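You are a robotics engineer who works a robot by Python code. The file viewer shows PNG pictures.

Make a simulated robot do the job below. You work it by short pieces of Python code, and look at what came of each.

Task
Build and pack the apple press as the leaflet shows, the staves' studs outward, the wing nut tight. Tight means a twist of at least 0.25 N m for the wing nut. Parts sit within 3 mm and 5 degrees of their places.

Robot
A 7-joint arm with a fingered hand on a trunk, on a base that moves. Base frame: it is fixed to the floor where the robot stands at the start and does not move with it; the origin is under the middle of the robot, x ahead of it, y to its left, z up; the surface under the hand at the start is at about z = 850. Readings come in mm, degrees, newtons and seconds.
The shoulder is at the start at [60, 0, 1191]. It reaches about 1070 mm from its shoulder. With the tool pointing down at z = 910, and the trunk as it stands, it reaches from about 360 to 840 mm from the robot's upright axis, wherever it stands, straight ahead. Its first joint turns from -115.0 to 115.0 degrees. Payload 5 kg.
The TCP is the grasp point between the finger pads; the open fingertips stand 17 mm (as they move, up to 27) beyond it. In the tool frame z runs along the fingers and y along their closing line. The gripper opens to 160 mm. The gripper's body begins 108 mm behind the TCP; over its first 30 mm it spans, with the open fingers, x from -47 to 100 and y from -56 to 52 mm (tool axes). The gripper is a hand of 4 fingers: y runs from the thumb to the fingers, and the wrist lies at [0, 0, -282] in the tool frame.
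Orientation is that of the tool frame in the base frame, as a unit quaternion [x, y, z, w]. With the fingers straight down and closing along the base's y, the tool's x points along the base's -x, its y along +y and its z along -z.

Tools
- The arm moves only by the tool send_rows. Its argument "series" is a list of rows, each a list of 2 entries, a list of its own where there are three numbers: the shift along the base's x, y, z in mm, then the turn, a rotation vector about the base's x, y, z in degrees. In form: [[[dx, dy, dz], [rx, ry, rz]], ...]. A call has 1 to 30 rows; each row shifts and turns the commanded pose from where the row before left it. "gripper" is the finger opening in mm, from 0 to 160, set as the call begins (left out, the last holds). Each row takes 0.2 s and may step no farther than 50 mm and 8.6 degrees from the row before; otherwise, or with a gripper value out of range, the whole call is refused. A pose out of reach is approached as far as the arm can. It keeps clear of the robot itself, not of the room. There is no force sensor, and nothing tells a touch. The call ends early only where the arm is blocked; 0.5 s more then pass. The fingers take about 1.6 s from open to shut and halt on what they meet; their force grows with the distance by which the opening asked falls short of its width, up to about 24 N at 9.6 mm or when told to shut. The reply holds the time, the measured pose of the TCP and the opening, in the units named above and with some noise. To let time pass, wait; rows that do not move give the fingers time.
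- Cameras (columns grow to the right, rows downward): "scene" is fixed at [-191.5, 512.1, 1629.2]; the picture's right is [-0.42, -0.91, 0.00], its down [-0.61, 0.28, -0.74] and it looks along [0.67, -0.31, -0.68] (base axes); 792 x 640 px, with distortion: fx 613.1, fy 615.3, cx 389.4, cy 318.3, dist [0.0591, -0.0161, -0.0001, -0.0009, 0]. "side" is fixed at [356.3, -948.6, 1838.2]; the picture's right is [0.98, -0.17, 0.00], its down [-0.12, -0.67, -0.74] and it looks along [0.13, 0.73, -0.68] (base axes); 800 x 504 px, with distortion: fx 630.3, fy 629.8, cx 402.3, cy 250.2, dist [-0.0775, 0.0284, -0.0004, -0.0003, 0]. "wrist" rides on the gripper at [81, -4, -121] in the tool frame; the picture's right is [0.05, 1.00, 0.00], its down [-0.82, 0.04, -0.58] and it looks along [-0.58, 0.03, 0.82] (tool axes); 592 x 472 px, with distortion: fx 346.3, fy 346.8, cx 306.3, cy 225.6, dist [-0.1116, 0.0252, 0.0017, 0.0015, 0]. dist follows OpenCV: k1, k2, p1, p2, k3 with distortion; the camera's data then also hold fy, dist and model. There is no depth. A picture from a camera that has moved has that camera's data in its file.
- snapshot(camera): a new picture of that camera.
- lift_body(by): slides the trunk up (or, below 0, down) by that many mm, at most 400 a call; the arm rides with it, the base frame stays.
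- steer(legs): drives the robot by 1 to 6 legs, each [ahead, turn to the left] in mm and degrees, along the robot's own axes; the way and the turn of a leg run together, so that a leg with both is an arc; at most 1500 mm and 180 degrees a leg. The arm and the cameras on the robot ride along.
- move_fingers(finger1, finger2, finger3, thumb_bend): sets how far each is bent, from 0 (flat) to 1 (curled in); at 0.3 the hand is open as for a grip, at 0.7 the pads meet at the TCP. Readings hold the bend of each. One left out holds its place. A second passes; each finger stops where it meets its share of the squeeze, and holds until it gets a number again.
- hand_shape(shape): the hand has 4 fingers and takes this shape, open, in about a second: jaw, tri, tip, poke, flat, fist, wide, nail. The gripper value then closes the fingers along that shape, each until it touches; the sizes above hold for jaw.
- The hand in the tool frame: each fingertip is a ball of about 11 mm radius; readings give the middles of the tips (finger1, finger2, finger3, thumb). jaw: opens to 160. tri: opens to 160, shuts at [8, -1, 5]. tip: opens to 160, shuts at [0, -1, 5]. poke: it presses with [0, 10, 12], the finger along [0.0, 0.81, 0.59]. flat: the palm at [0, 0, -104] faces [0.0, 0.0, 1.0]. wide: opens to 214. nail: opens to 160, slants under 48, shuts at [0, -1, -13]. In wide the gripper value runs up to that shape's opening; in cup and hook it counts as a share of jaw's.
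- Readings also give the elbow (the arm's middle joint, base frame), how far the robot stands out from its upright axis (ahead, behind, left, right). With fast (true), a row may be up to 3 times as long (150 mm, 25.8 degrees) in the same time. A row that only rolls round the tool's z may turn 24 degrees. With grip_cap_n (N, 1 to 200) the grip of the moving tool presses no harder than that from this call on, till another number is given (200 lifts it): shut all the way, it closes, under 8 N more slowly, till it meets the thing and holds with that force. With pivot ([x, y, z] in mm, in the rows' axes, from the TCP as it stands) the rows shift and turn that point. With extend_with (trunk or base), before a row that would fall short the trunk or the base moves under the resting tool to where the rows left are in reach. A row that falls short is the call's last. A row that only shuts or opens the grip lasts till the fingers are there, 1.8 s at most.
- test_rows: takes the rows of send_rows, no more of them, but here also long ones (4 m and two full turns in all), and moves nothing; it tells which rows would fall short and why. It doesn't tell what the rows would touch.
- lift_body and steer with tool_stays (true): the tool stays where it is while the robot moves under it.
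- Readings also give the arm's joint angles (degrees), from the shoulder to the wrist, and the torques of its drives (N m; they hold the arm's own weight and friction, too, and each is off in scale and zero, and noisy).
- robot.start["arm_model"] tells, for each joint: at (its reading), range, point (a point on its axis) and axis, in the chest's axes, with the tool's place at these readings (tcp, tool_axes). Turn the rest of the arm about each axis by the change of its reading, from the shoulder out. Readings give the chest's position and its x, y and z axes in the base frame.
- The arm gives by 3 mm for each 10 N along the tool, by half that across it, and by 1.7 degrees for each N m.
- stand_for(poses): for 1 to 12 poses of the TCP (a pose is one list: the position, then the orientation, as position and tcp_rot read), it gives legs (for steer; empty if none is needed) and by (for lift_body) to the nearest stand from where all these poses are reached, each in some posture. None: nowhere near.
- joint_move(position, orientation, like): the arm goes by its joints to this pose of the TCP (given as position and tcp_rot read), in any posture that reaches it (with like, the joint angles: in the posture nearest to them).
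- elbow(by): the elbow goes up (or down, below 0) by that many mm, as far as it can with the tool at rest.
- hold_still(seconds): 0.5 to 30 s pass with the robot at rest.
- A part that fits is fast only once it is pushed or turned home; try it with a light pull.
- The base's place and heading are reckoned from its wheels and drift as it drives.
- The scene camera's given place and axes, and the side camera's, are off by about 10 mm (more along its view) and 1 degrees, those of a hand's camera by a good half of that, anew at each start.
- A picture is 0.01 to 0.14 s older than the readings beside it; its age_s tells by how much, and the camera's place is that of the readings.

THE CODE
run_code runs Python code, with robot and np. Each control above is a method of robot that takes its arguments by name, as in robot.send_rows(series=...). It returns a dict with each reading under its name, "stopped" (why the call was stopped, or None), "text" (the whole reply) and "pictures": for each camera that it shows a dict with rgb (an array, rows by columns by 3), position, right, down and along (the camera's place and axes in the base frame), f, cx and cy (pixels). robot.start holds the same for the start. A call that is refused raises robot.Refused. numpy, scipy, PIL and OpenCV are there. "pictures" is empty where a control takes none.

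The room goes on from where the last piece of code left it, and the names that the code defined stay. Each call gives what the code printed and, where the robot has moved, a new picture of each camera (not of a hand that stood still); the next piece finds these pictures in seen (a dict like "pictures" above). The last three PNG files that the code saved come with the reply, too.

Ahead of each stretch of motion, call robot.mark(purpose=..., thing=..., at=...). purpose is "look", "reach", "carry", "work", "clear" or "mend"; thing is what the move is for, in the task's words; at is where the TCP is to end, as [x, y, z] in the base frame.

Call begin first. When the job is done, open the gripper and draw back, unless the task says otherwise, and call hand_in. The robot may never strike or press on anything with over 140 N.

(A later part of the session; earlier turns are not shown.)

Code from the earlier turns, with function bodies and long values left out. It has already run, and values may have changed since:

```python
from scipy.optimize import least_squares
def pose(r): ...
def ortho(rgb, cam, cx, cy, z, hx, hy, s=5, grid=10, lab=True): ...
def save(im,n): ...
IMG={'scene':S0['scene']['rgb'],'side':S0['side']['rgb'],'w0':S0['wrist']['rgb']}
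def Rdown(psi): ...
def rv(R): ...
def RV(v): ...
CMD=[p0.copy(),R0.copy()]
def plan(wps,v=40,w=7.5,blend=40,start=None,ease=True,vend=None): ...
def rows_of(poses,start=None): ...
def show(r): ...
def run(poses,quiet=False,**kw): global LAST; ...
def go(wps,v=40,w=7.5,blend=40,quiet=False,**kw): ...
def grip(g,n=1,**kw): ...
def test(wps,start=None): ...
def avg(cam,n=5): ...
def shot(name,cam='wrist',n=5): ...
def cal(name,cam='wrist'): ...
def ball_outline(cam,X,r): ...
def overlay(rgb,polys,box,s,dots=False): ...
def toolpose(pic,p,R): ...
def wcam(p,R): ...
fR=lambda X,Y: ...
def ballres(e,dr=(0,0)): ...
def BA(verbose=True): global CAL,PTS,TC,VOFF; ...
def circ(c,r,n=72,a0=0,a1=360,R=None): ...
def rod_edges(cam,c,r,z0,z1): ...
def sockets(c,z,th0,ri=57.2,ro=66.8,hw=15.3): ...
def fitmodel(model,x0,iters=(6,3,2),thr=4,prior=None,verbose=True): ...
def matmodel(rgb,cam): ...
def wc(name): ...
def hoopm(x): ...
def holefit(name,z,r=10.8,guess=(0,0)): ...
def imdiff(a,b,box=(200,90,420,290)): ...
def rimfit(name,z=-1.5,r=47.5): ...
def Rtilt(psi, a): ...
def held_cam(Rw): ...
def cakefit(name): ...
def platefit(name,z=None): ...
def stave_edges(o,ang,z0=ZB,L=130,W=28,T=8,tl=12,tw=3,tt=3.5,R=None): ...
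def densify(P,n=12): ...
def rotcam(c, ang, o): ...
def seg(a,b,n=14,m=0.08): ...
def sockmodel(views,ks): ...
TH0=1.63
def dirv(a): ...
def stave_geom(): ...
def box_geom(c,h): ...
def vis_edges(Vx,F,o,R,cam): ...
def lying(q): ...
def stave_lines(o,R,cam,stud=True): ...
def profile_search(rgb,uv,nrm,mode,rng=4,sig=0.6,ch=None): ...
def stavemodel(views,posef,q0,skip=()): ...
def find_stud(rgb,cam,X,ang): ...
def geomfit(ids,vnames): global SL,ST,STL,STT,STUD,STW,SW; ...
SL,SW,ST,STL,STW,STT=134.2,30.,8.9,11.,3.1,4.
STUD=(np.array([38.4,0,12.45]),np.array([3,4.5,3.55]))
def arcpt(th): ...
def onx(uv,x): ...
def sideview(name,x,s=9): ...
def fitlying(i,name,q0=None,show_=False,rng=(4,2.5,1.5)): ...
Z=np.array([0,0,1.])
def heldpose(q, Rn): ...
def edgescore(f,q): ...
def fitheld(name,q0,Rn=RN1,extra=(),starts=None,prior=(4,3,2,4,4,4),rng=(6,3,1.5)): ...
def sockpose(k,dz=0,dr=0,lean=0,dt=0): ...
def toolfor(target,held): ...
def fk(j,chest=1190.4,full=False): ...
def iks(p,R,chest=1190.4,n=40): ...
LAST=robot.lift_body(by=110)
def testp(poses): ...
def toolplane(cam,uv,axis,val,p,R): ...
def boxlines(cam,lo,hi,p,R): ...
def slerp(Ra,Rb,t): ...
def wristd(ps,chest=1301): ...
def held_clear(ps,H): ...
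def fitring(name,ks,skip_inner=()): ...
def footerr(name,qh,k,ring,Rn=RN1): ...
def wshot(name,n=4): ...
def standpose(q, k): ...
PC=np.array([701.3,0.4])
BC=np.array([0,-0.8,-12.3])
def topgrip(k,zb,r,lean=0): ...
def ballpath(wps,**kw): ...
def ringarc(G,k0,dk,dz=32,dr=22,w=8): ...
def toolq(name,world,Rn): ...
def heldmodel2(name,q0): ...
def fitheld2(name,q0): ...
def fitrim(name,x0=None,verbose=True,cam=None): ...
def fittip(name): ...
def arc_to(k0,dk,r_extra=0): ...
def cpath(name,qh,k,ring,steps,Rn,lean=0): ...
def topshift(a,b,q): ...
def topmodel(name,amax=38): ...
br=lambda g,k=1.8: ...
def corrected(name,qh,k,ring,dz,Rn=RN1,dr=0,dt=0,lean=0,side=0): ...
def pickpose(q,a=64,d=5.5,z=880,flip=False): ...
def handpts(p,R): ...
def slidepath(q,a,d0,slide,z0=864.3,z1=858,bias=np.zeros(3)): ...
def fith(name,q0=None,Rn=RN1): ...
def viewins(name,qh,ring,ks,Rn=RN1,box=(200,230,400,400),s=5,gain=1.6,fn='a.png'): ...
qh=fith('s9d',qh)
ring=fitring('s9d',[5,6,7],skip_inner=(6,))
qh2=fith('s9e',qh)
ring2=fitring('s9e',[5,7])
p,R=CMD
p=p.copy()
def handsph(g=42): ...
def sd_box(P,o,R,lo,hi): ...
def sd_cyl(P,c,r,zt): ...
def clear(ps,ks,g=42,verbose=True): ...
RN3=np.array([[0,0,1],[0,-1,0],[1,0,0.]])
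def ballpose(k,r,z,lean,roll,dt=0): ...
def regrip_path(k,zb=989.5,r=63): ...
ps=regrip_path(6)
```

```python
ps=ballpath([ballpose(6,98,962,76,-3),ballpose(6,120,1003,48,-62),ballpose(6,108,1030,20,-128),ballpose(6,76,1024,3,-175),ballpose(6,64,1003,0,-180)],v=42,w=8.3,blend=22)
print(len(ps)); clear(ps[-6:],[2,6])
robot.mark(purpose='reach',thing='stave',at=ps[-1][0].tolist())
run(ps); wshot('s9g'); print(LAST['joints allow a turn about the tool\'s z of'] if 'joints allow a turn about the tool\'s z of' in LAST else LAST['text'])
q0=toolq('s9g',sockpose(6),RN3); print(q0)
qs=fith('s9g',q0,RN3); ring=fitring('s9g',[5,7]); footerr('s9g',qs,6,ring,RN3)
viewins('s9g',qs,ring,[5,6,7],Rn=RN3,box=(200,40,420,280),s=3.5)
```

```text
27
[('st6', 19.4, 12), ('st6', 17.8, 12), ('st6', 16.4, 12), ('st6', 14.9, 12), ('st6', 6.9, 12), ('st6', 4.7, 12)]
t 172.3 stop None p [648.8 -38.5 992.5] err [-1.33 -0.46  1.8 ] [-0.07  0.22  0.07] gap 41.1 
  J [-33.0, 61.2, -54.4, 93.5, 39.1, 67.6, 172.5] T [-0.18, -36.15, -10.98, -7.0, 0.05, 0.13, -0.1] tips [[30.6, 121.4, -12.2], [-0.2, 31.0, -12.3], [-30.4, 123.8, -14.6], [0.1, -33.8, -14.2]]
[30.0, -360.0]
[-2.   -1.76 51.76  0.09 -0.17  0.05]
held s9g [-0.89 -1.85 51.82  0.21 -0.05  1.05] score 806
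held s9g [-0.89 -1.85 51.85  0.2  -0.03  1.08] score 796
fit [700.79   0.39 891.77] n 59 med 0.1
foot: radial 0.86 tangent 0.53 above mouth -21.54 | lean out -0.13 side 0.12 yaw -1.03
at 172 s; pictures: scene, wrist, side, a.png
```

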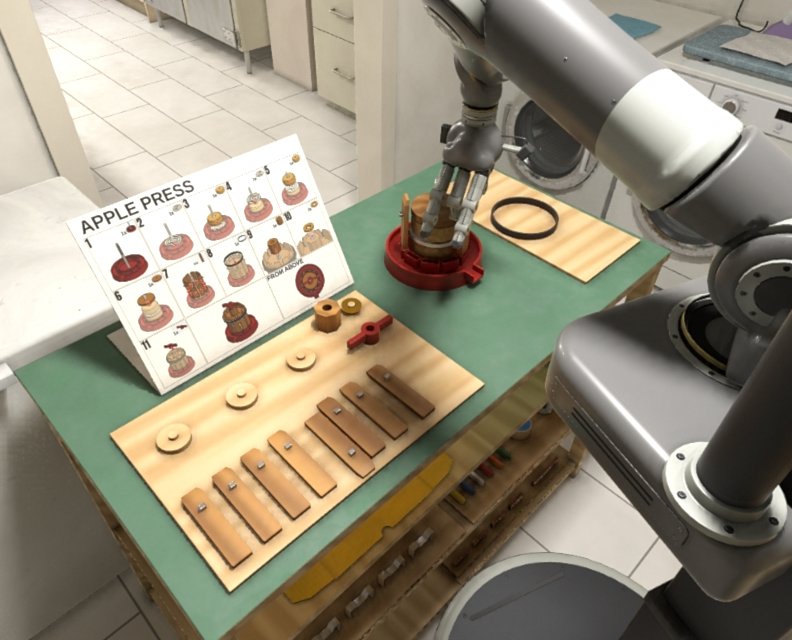

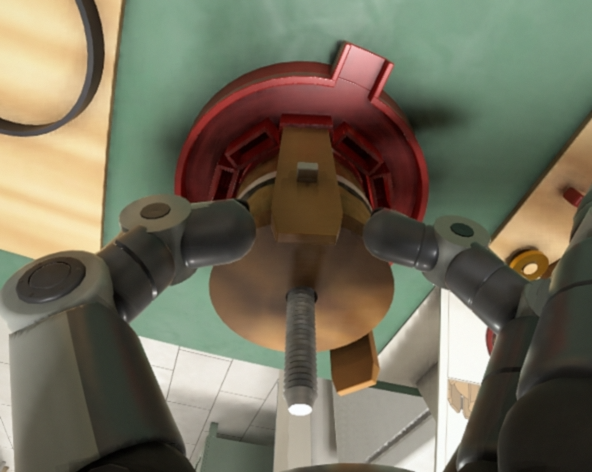

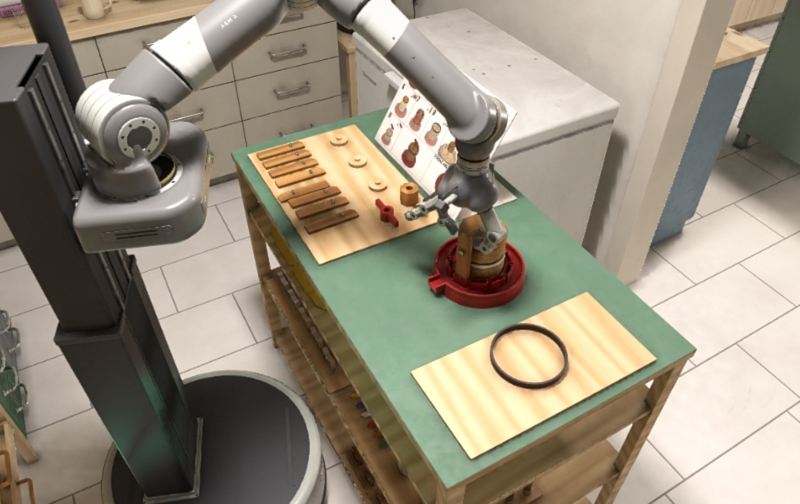

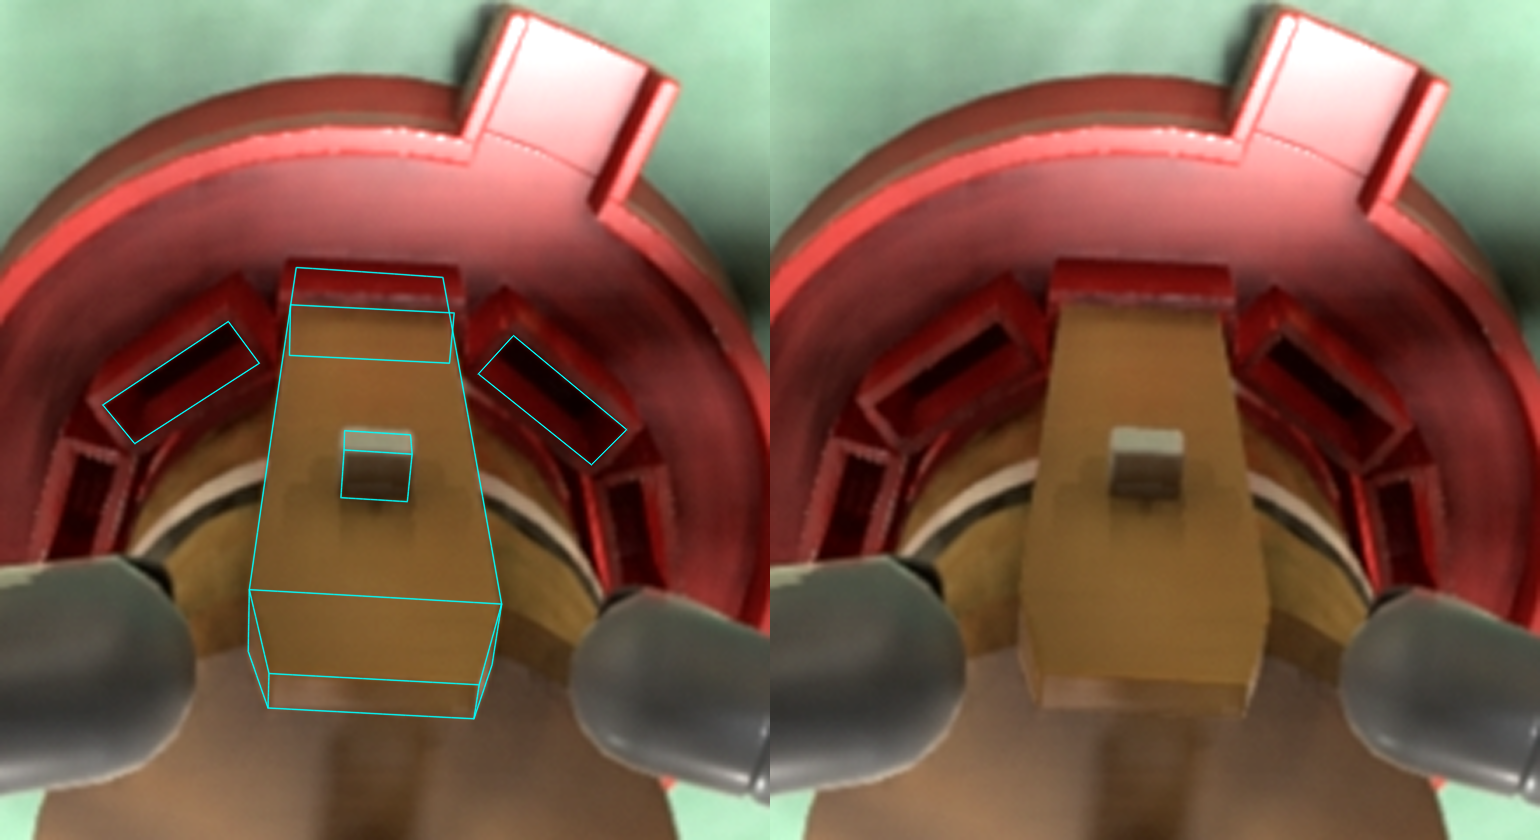

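```python
p,R=CMD; p=p.copy()
d=R@np.array([qs[0]+0.2,qs[1]+1.4,0]); G=p+d-Z*14.5
run([(p+d*.6-Z*7,R),(G,R)])
grip(0,2,grip_cap_n=5); wshot('s9i')
qt=fith('s9i',toolq('s9i',sockpose(6),RN3),RN3)
robot.mark(purpose='carry',thing='stave',at=(G+Z*30).tolist())
run([(G+Z*h,R) for h in (3,10,20,30)]); wshot('s9j')
qt=fith('s9j',qt,RN3); ring=fitring('s9j',[5,7]); footerr('s9j',qt,6,ring,RN3)
viewins('s9j',qt,ring,[5,6,7],Rn=RN3,box=(200,60,420,300),s=3.5)
```

```text
t 173.1 stop None p [649.4 -37.8 977.6] err [-1.55  0.17  1.4 ] [-0.07  0.22  0.07] gap 41.1 
  J [-34.1, 64.6, -56.7, 93.2, 42.9, 69.0, 169.9] T [-0.29, -36.21, -12.17, -5.85, 0.05, -0.02, -0.05] tips [[30.6, 121.4, -12.2], [-0.2, 31.0, -12.3], [-30.4, 123.8, -14.6], [0.1, -33.8, -14.2]]
t 174.8 stop None p [649.5 -37.5 977.2] err [-1.45  0.47  1.  ] [-0.04  0.11  0.07] gap 25.5 
  J [-34.0, 64.6, -56.6, 93.2, 43.0, 69.0, 169.9] T [-0.34, -35.68, -11.67, -6.69, 0.05, 0.05, -0.09] tips [[29.9, 107.8, -3.0], [-0.1, 21.6, -12.0], [-29.7, 110.7, -3.1], [0.4, -26.4, -14.5]]
held s9i [-1.12 -1.08 38.3  -0.02  1.71 -0.01] score 791
held s9i [-1.19 -1.08 38.44 -0.01  1.73  0.07] score 780
t 176.1 stop None p [ 649.   -39.2 1007.6] err [-1.95 -1.23  1.4 ] [-0.15  0.07  0.07] gap 25.4 
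  J [-37.7, 66.4, -64.2, 93.6, 43.9, 76.7, 165.7] T [-0.54, -34.17, -12.11, -5.55, -0.19, 0.14, -0.02] tips [[30.1, 99.8, 1.9], [-0.1, 21.6, -12.0], [-29.3, 101.6, 2.6], [0.4, -26.4, -14.5]]
held s9j [-0.94 -1.49 37.64  0.28  1.33  1.99] score 833
held s9j [-0.94 -1.48 37.64  0.27  1.32  1.9 ] score 833
fit [700.64   0.78 892.15] n 59 med 0.11
foot: radial 3.13 tangent 1.59 above mouth 7.76 | lean out -1.44 side 0.26 yaw -1.82
at 176 s; pictures: scene, wrist, side, a.png
```

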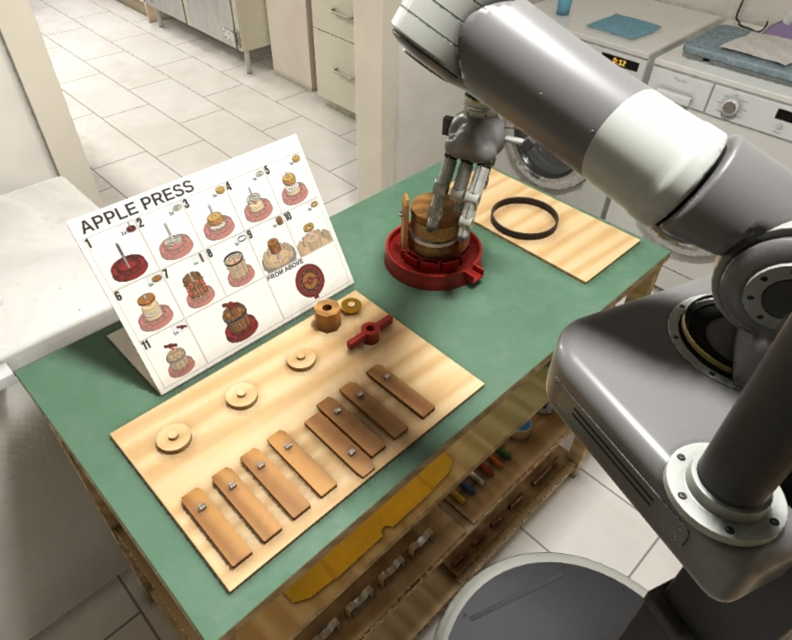

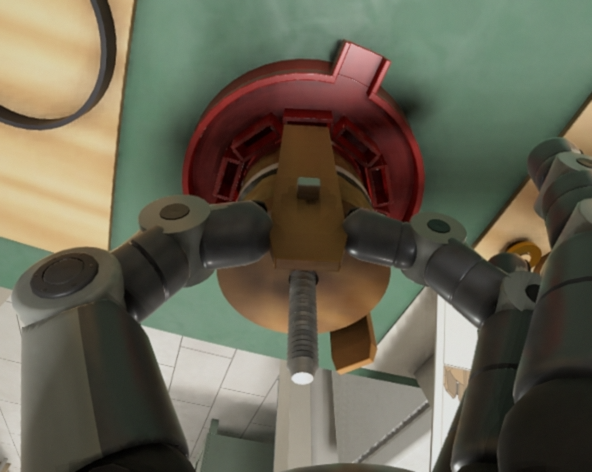

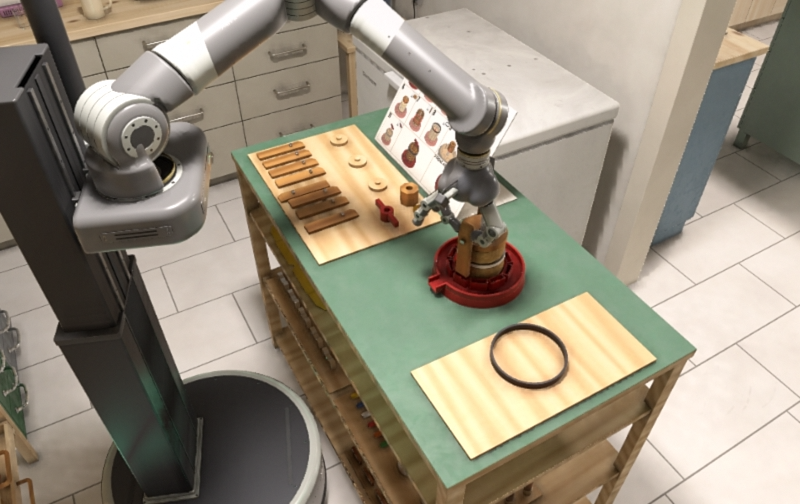

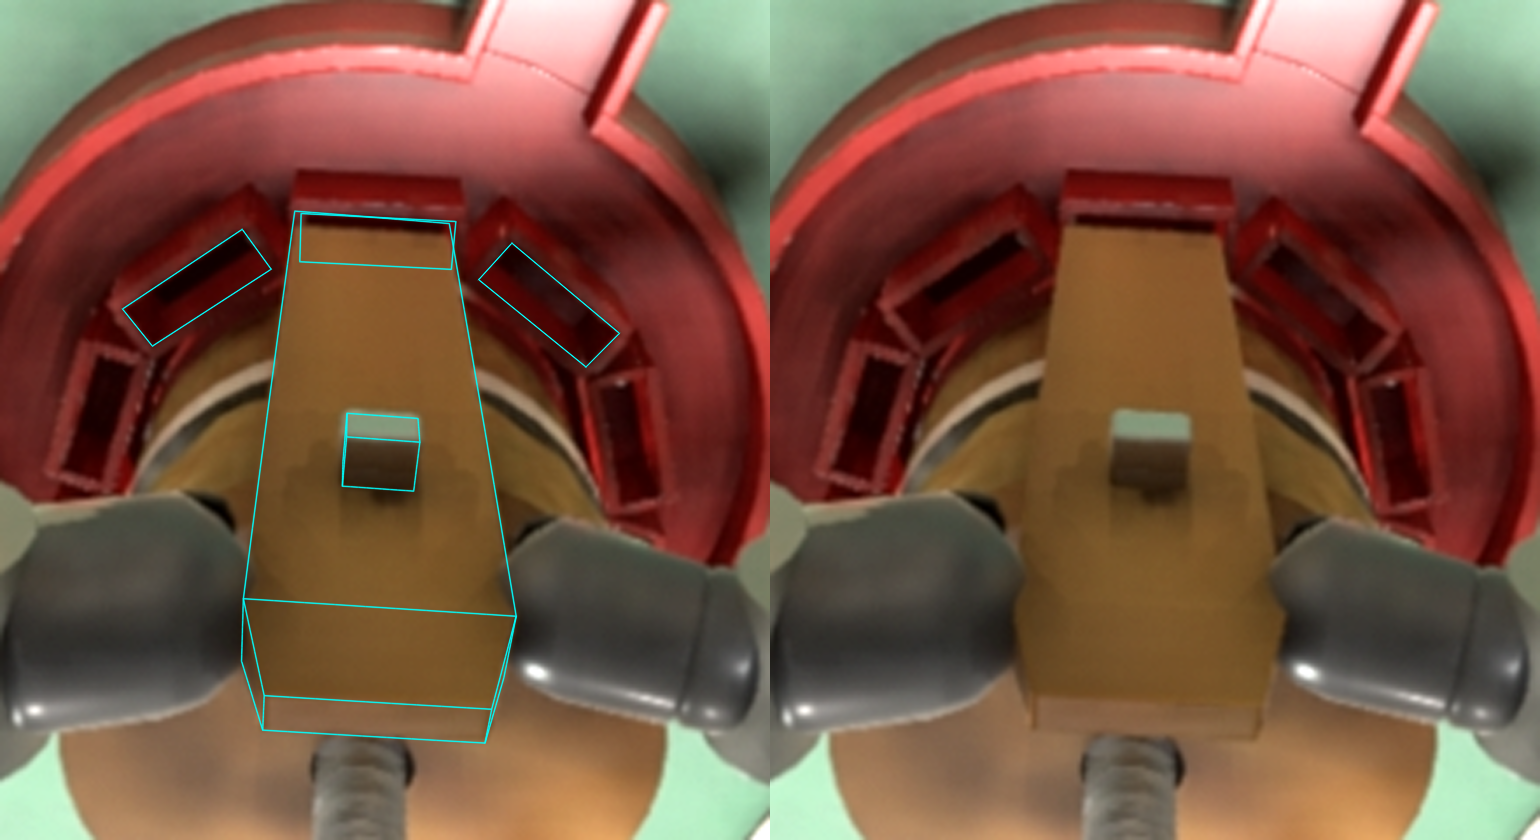

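```python
def fitheld3(name,q0,Rn=RN3,foot=True,verbose=True,prior=(2,2,1.0,3,3,2),iters=(6,3,1.5,1.2),amin=88,amax=130):
    rgb=IMG[name]; q=np.array(q0,float); q0=q.copy(); Vx,F=stave_geom(); Vs,Fs=box_geom(*STUD)
    def model(q):
        o,R=heldpose(q,Rn); L=lambda a,w,n:o+R@[a,w,n]; W=o+Vx@R.T; ins=L(110,0,ST); M=[]
        if foot: M.append((seg(L(SL,-15,ST),L(SL,15,ST),16,.1),'in',ins))
        for s in(-15,15):
            M.append((seg(L(amin+12,s,ST),L(amax,s,ST),10,0),'in',ins)); M.append((seg(L(34,s,ST),L(amin,s,ST),12,0),'edge',None))
        for a,b in[(6,7),(0,1),(6,11),(7,8)]: M.append((seg(W[a],W[b],10 if a+b in(13,1) else 4,.15),'edge',None))
        Ws=o+Vs@R.T
        for a,b in vis_edges(Vs,Fs,o,R,TC): M.append((seg(Ws[a],Ws[b],3,.25),'edge',None))
        return M
    for rg in iters:
        T=[]
        for P,mode,ins in model(q):
            uv=TC.proj(P); t=np.gradient(uv,axis=0); t/=np.linalg.norm(t,axis=1)[:,None]+1e-9; n=np.c_[t[:,1],-t[:,0]]
            if mode=='in':
                n*=np.sign(((TC.proj(ins[None])-uv)*n).sum(1))[:,None]; m,s,ok=profile_search(rgb,uv,n,'up',rg,ch=[0,1,0])
            else: m,s,ok=profile_search(rgb,uv,n,'edge',min(rg,3))
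            T.append((m,n,ok&(s>1.5),2. if mode=='in' else 1.))
        res=lambda q:np.concatenate([w*((TC.proj(P)-m)*n).sum(1)[ok] for (P,_,_),(m,n,ok,w) in zip(model(q),T)]+[(q-q0)/np.array(prior)*.5])
        s=least_squares(res,q,loss='cauchy',f_scale=.5); q=s.x
    if verbose: print('held3',name,q,'n',len(s.fun),'med',np.median(np.abs(s.fun)).round(2))
    return q
q_i=fitheld3('s9i',toolq('s9i',sockpose(6),RN3),foot=False,amax=105,amin=80); print(toolq('s9i',sockpose(6),RN3))
qt=fitheld3('s9j',[-1.5,-1.3,37.7,0,0,0]); footerr('s9j',qt,6,ring,RN3)
viewins('s9j',qt,ring,[5,6,7],Rn=RN3,box=(240,90,380,290),s=5)
```

```text
held3 s9i [-1.02 -1.17 36.1  -0.19 -0.04  0.52] n 93 med 0.2
[-2.02 -1.21 36.42  0.08 -0.11  0.1 ]
held3 s9j [-1.   -1.49 35.83  0.12 -0.19  0.88] n 107 med 0.19
foot: radial 1.22 tangent 1.44 above mouth 9.55 | lean out 0.06 side 0.10 yaw -0.79
at 176 s; pictures: a.png
```

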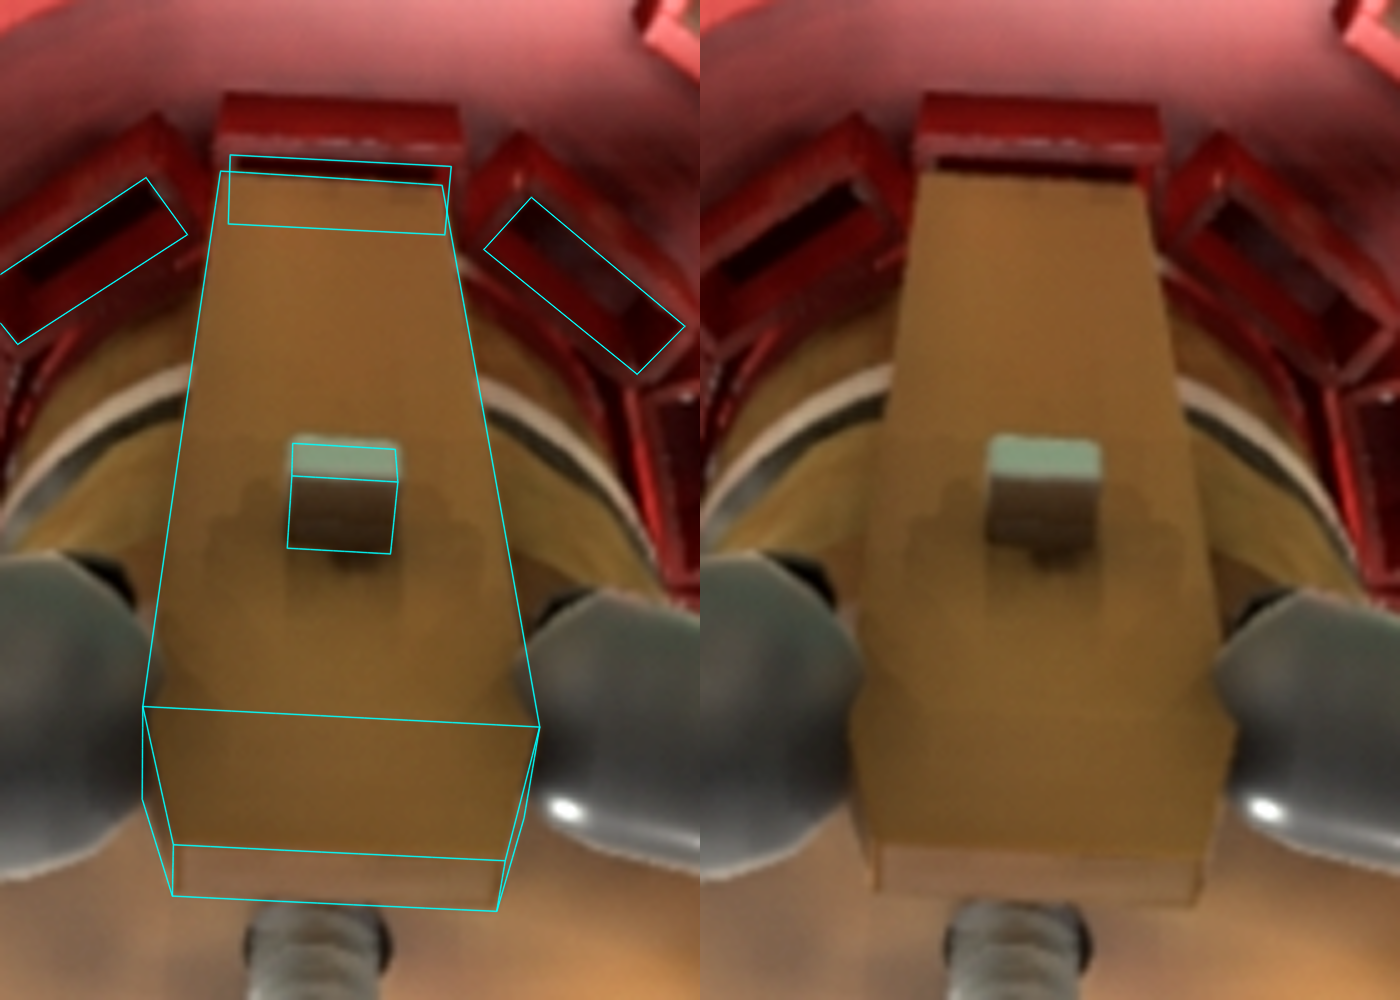

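```python
Ht=heldpose(qt,RN3)
def arcpath(k0,k1,Ht,lean=5,dz_end=28):
    wps=[]; N=(k1-k0)*2
    for i in range(1,N+1):
        k=k0+i/2; e=min(1,i/1.,(N-i)/2.)
        wps.append(toolfor(sockpose(k,dz_end+(39-dz_end)*min(1,(N-i)/1.),9*e+ (1.0 if i<N else 0),lean*min(1,i/max(N-2,1))),Ht))
    return plan(wps,v=40,w=8.3,blend=30)
ps=arcpath(6,11,Ht); print(len(ps)); testp(ps); clear(ps[::2]+ps[-3:],[2],g=25); print(held_clear(ps[::3],Ht))
clear([toolfor(sockpose(1,dz,0,l),Ht) for dz,l in[(22,5),(15,5),(9,5),(9,5.4),(11,6)]],[2],g=25)
clear([toolfor(sockpose(1,dz,0,l),Ht) for dz,l in[(9,5),(9,5.4),(11,6)]],[2],g=42)
```

```text
24
every row is in reach
[('stack', 30.6, 12), ('stack', 39.4, 12), ('stack', 41.1, 12), ('stack', 41.6, 12), ('stack', 42.0, 12), ('stack', 42.5, 12), ('stack', 43.0, 12), ('stack', 43.5, 12), ('stack', 44.1, 12), ('st2', 39.8, 15), ('st2', 23.1, 14), ('st2', 6.7, 12), ('st2', 12.8, 13), ('st2', 6.7, 12), ('st2', 3.5, 12)]
[(901, 60), (909, 68), (909, 69), (909, 69), (909, 68), (908, 69), (908, 68), (902, 61)]
[('st2', -0.3, 12), ('st2', -2.0, 12), ('st2', -2.0, 12), ('st2', -1.2, 12), ('st2', -0.0, 12)]
[('st2', -1.7, 12), ('st2', -0.9, 12), ('st2', 0.2, 12)]
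at 176 s; pictures: scene, wrist, side
```

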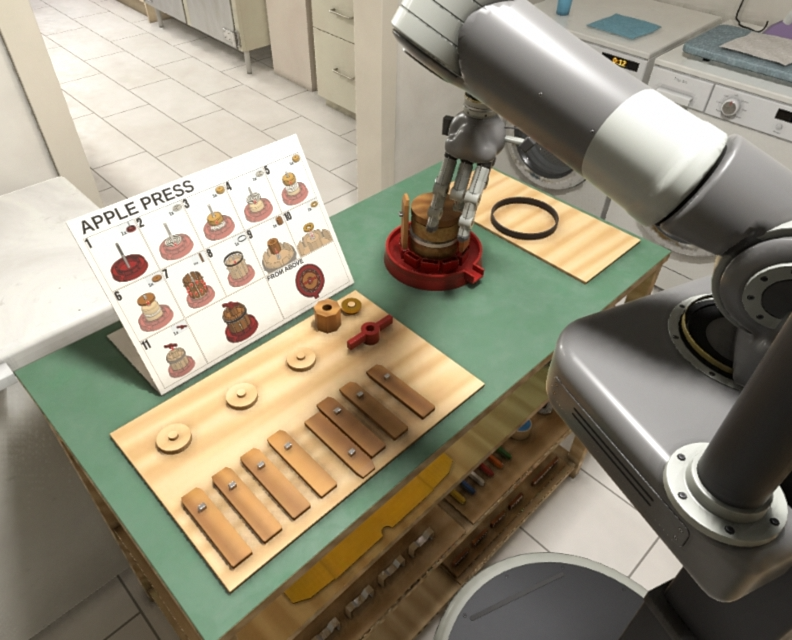

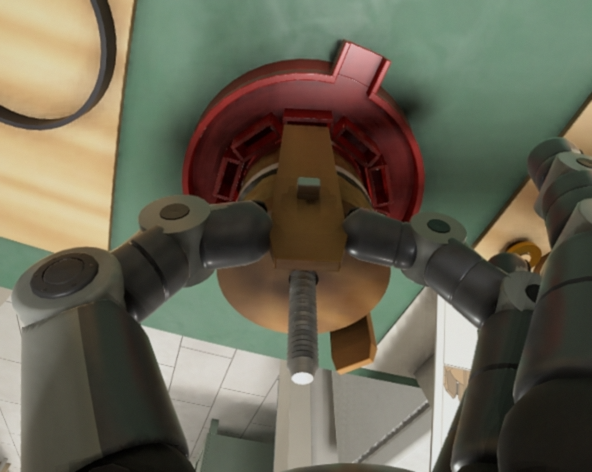

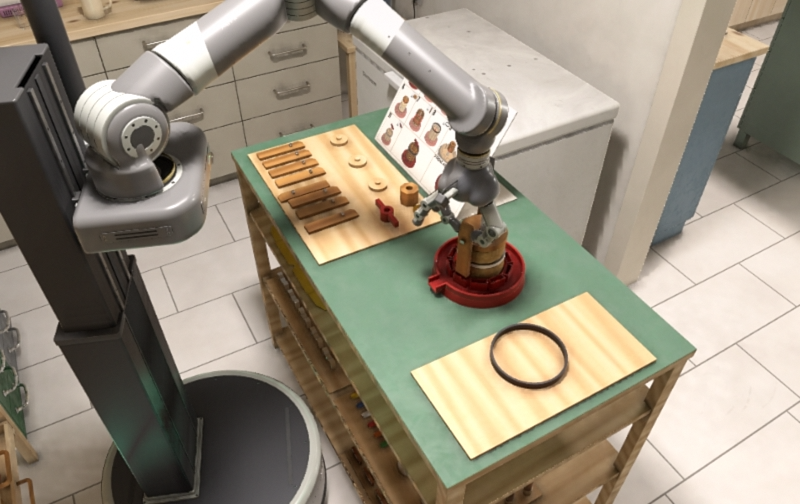

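```python
ps=arcpath(6,11,Ht,lean=5.5,dz_end=29)
robot.mark(purpose='carry',thing='stave',at=ps[-1][0].tolist())
run(ps); wshot('s9k')
qt=fitheld3('s9k',qt); ring=fitring('s9k',[0]); rim=fitrim('s9k'); footerr('s9k',qt,1,ring,RN3); footerr('s9k',qt,1,rim,RN3)
viewins('s9k',qt,ring,[0,1,2],Rn=RN3,box=(240,90,380,200),s=5.5)
```

```text
t 181.4 stop None p [ 759.7   44.3 1004.4] err [-0.84  0.01 -0.36] [0.01 0.17 0.06] gap 25.4 
  J [-16.2, 64.6, -24.3, 57.1, -1.8, 78.7, 24.3] T [0.03, -46.16, -5.55, -11.48, -0.2, 0.0, -0.09] tips [[30.1, 99.8, 1.9], [-0.1, 21.6, -12.0], [-29.3, 101.6, 2.6], [0.4, -26.4, -14.5]]
held3 s9k [-0.37 -1.53 35.52  0.25  0.09  0.96] n 107 med 0.23
fit [700.98  -0.22 890.84] n 31 med 0.11
rim [701.36   0.03 891.4 ] n 54 med 0.07
foot: radial 0.82 tangent 0.67 above mouth 9.08 | lean out 5.37 side 0.17 yaw -0.04
foot: radial 0.37 tangent 0.70 above mouth 8.53 | lean out 5.37 side 0.17 yaw -0.04
at 181 s; pictures: scene, wrist, side, a.png
```

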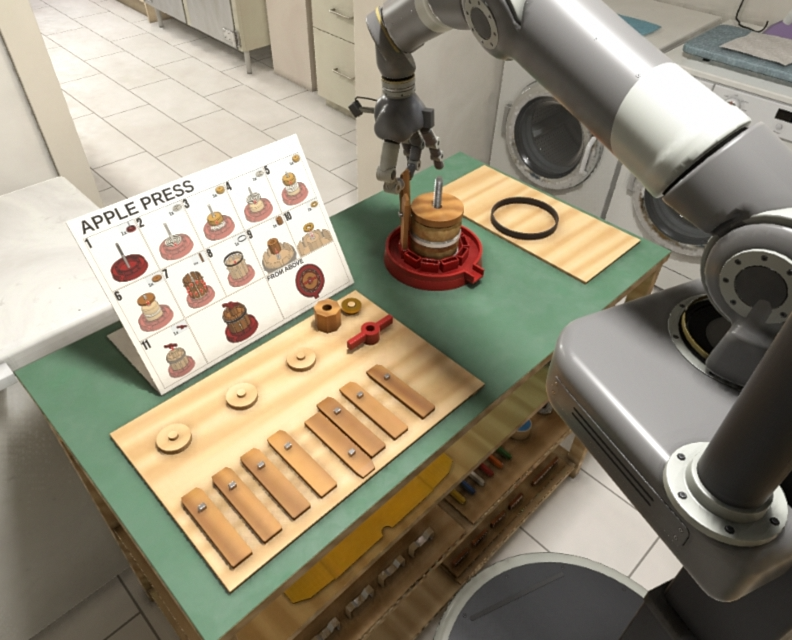

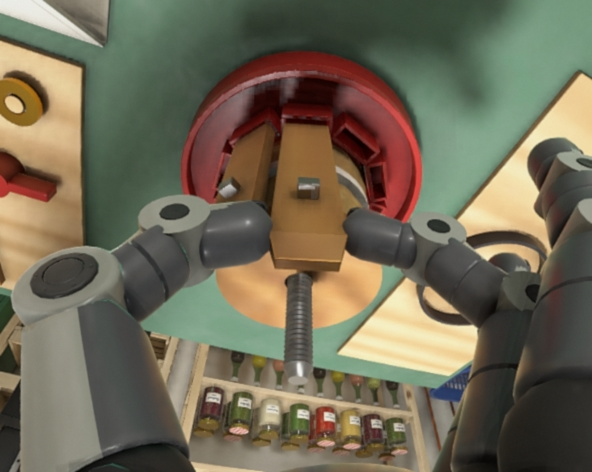

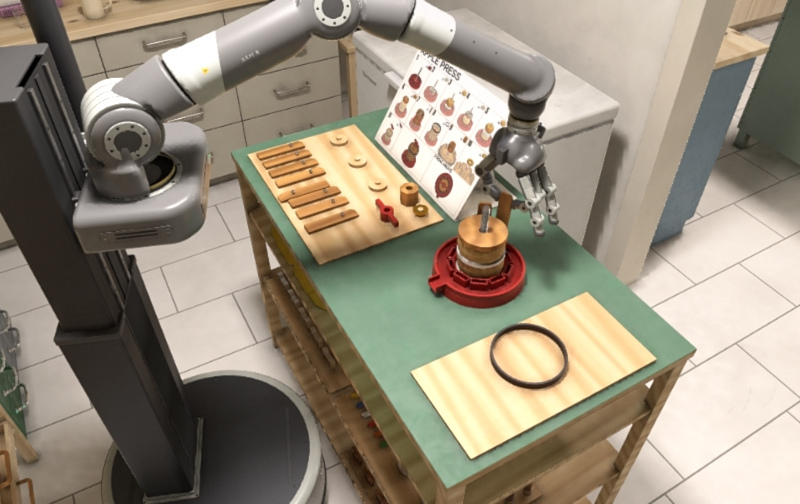

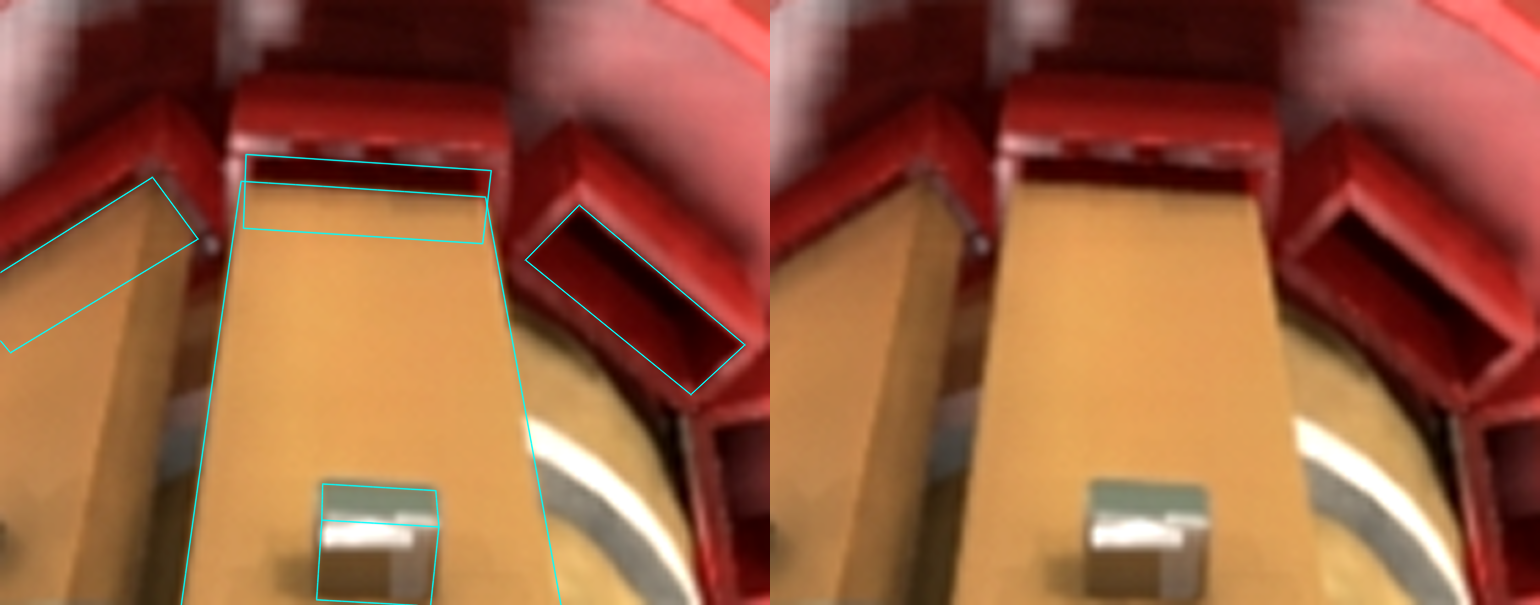

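```python
rg=(ring+rim)/2
run([corrected('s9k',qt,1,rg,dz,RN3,lean=5.5) for dz in (26,23.5)]); wshot('s9l')
qt=fitheld3('s9l',qt,iters=(2,1.5,1.2)); ring=fitring('s9l',[0]); rim=fitrim('s9l'); footerr('s9l',qt,1,ring,RN3); footerr('s9l',qt,1,rim,RN3)
viewins('s9l',qt,(ring+rim)/2,[0,1,2],Rn=RN3,box=(265,95,355,160),s=8.5)
```

```text
t 182.0 stop None p [759.1  44.1 999.1] err [-1.37  0.31  1.36] [ 0.22  0.17 -0.1 ] gap 25.4 
  J [-16.1, 65.1, -24.1, 57.0, -1.5, 78.1, 24.5] T [-0.1, -46.45, -4.75, -11.51, -0.05, -0.16, -0.08] tips [[30.1, 99.8, 1.9], [-0.1, 21.6, -12.0], [-29.3, 101.6, 2.6], [0.4, -26.4, -14.5]]
held3 s9l [-0.64 -1.49 36.3   0.14  0.49  0.63] n 109 med 0.21
fit [701.15   0.46 890.23] n 31 med 0.1
rim [701.86   1.24 891.77] n 50 med 0.1
foot: radial 0.66 tangent 0.37 above mouth 2.56 | lean out 4.93 side 0.12 yaw 0.25
foot: radial -0.37 tangent 0.19 above mouth 1.03 | lean out 4.93 side 0.12 yaw 0.25
at 182 s; pictures: scene, wrist, side, a.png
```

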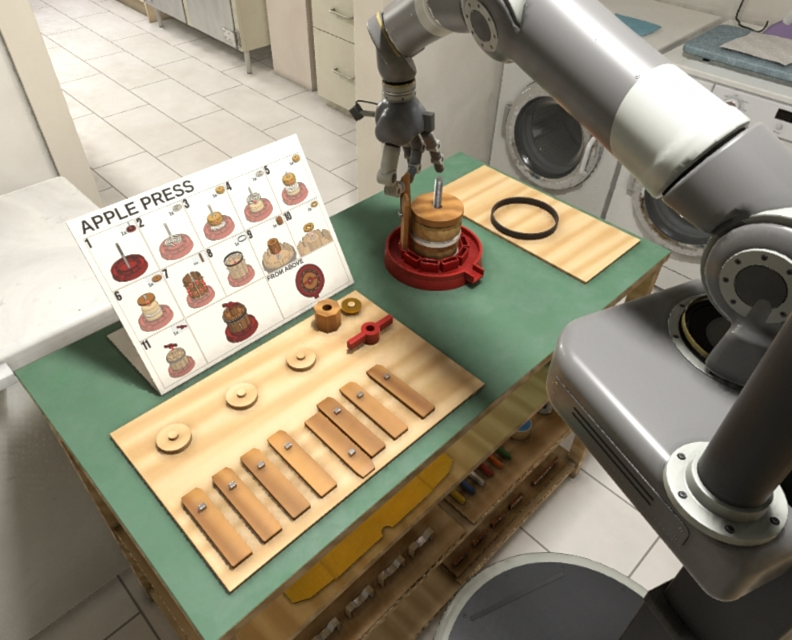

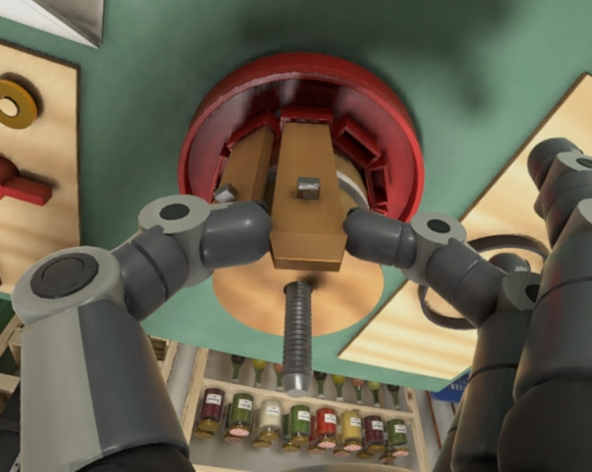

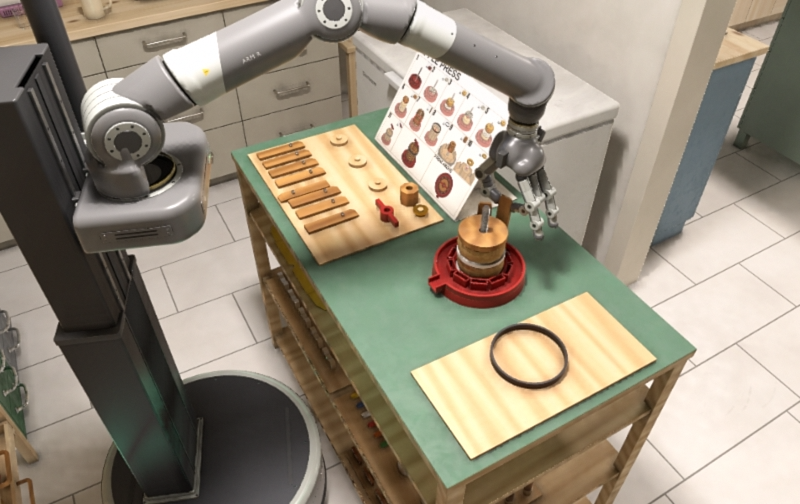

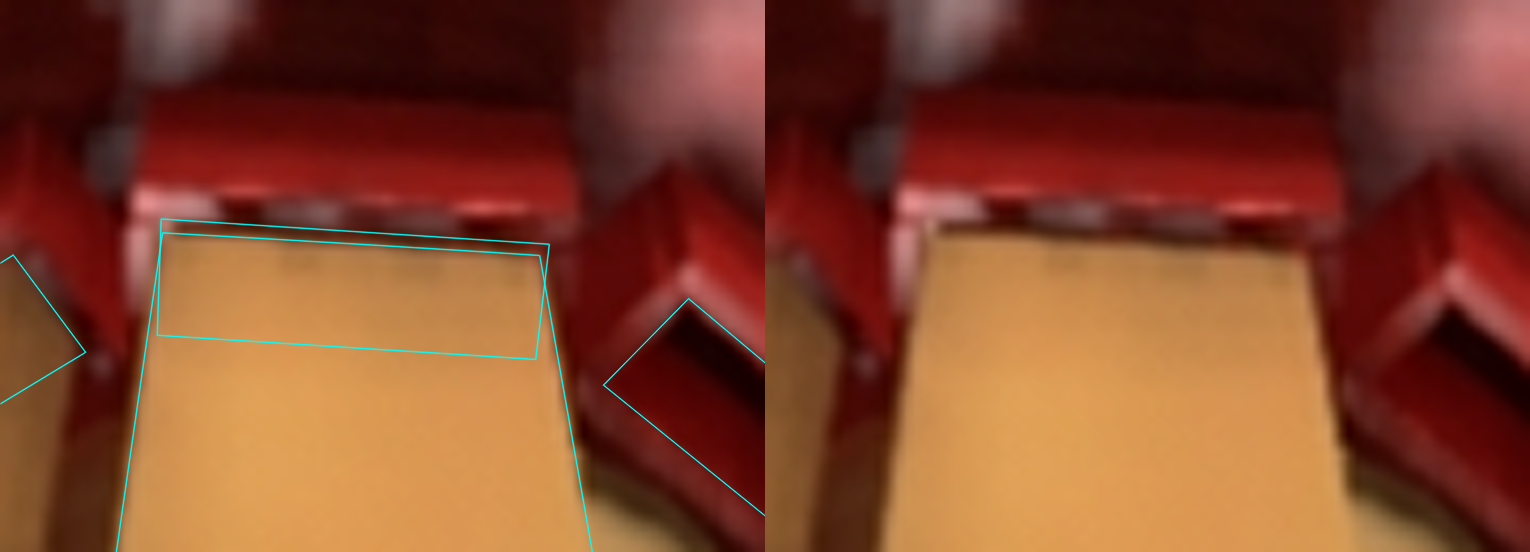

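```python
rg=(ring+rim)/2
run([corrected('s9l',qt,1,rg,dz,RN3,lean=5.3) for dz in (22.5,20.5,18)]); wshot('s9m')
q2=fitheld3('s9m',qt,foot=False,iters=(3,1.5,1.2),amax=122); rim2=fitrim('s9m'); footerr('s9m',q2,1,rim2,RN3)
viewins('s9m',q2,rim2,[0,1,2],Rn=RN3,box=(255,95,365,285),s=5)
```

```text
t 182.9 stop None p [760.1  43.3 993. ] err [-0.85 -0.75  0.82] [0.11 0.16 0.05] gap 25.4 
  J [-16.1, 65.9, -24.2, 56.5, -1.7, 78.2, 24.9] T [0.13, -46.71, -5.37, -11.89, -0.12, -0.14, -0.01] tips [[30.1, 99.8, 1.9], [-0.1, 21.6, -12.0], [-29.3, 101.6, 2.6], [0.4, -26.4, -14.5]]
held3 s9m [-0.79 -1.56 36.87  0.17  0.84  1.04] n 89 med 0.18
rim [701.75   0.61 892.1 ] n 48 med 0.08
foot: radial -1.26 tangent -0.90 above mouth -5.37 | lean out 5.07 side -0.05 yaw -0.26
at 183 s; pictures: scene, wrist, side, a.png
```

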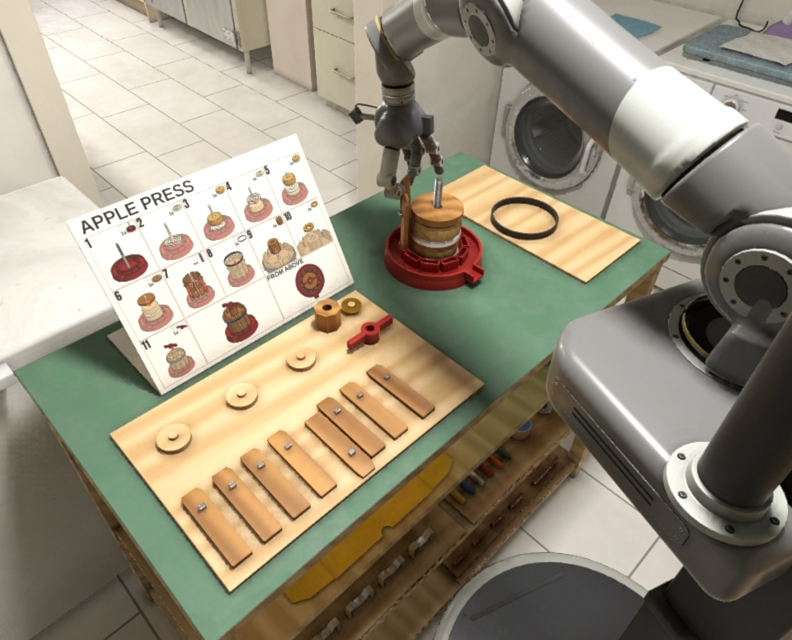

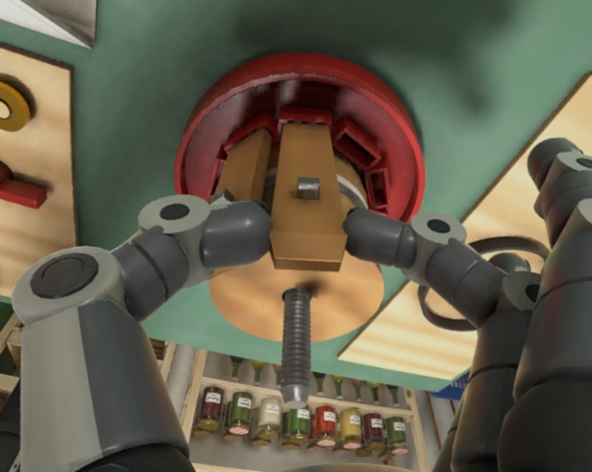

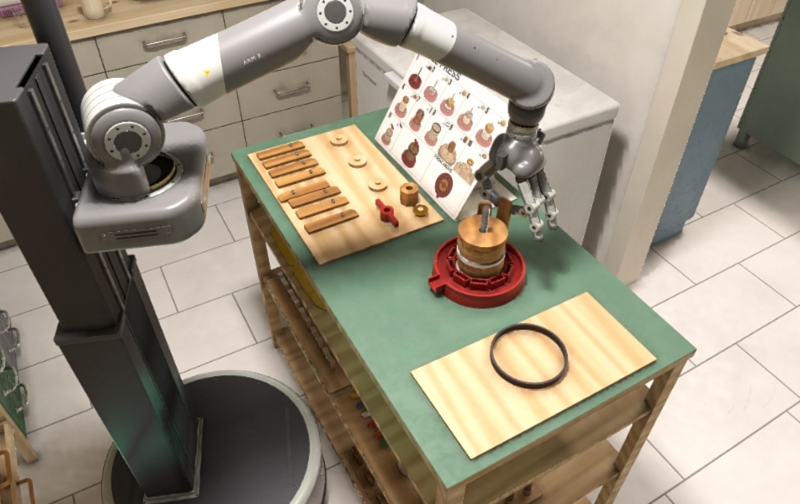

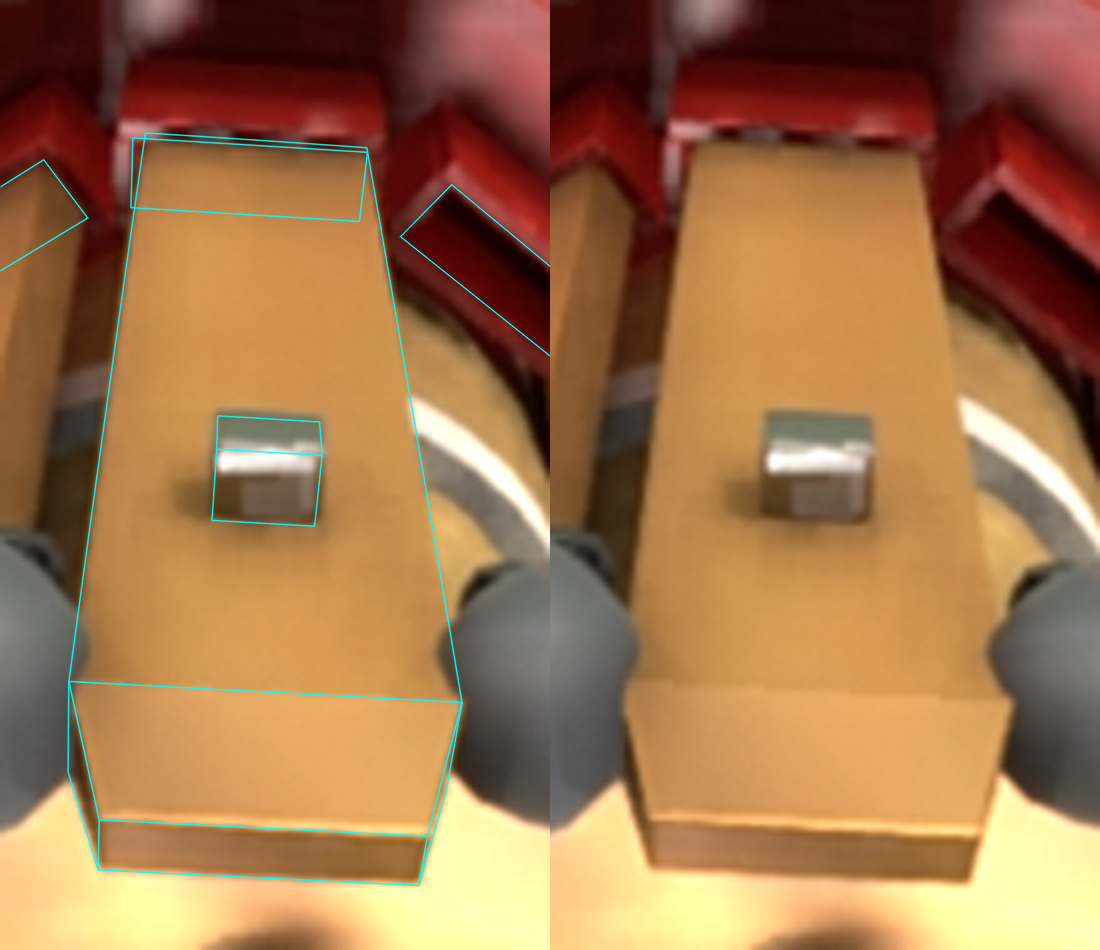

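```python
p,R=CMD; p=p.copy(); ax=R[:,2]
run([(p+ax*h,R) for h in (3.5,7.5)])
robot.mark(purpose='clear',thing='stave',at=CMD[0].tolist())
grip(42,2); wshot('s9n')
qn=fitheld3('s9n',toolq('s9n',sockpose(1),RN3),foot=False,amax=105,amin=80); rim2=fitrim('s9n'); footerr('s9n',qn,1,rim2,RN3)
viewins('s9n',qn,rim2,[0,1,2],Rn=RN3,box=(200,95,400,320),s=3.5)
```

```text
t 183.8 stop None p [760.1  43.1 986.3] err [-0.28 -0.44  1.58] [0.   0.12 0.05] gap 25.5 
  J [-16.1, 66.5, -24.1, 56.3, -1.4, 77.5, 25.1] T [-0.52, -46.28, -6.06, -11.18, -0.07, -0.17, -0.05] tips [[30.1, 99.8, 1.9], [-0.1, 21.6, -12.0], [-29.3, 101.6, 2.6], [0.4, -26.4, -14.5]]
t 185.4 stop None p [759.8  41.8 985. ] err [-0.58 -1.74  0.28] [0.   0.12 0.05] gap 40.8 
  J [-16.0, 66.5, -24.1, 56.5, -1.3, 77.4, 25.1] T [-0.13, -46.22, -5.04, -11.73, -0.17, 0.01, 0.0] tips [[30.4, 123.8, -14.4], [0.3, 31.4, -12.7], [-30.2, 123.8, -14.1], [-0.1, -33.7, -13.5]]
held3 s9n [-4.24 -2.06 44.22 -0.02  4.09  1.96] n 93 med 0.4
rim [701.1   -0.54 891.64] n 53 med 0.1
foot: radial -1.86 tangent -0.89 above mouth -20.19 | lean out 1.80 side -0.36 yaw -1.20
at 185 s; pictures: scene, wrist, side, a.png
```

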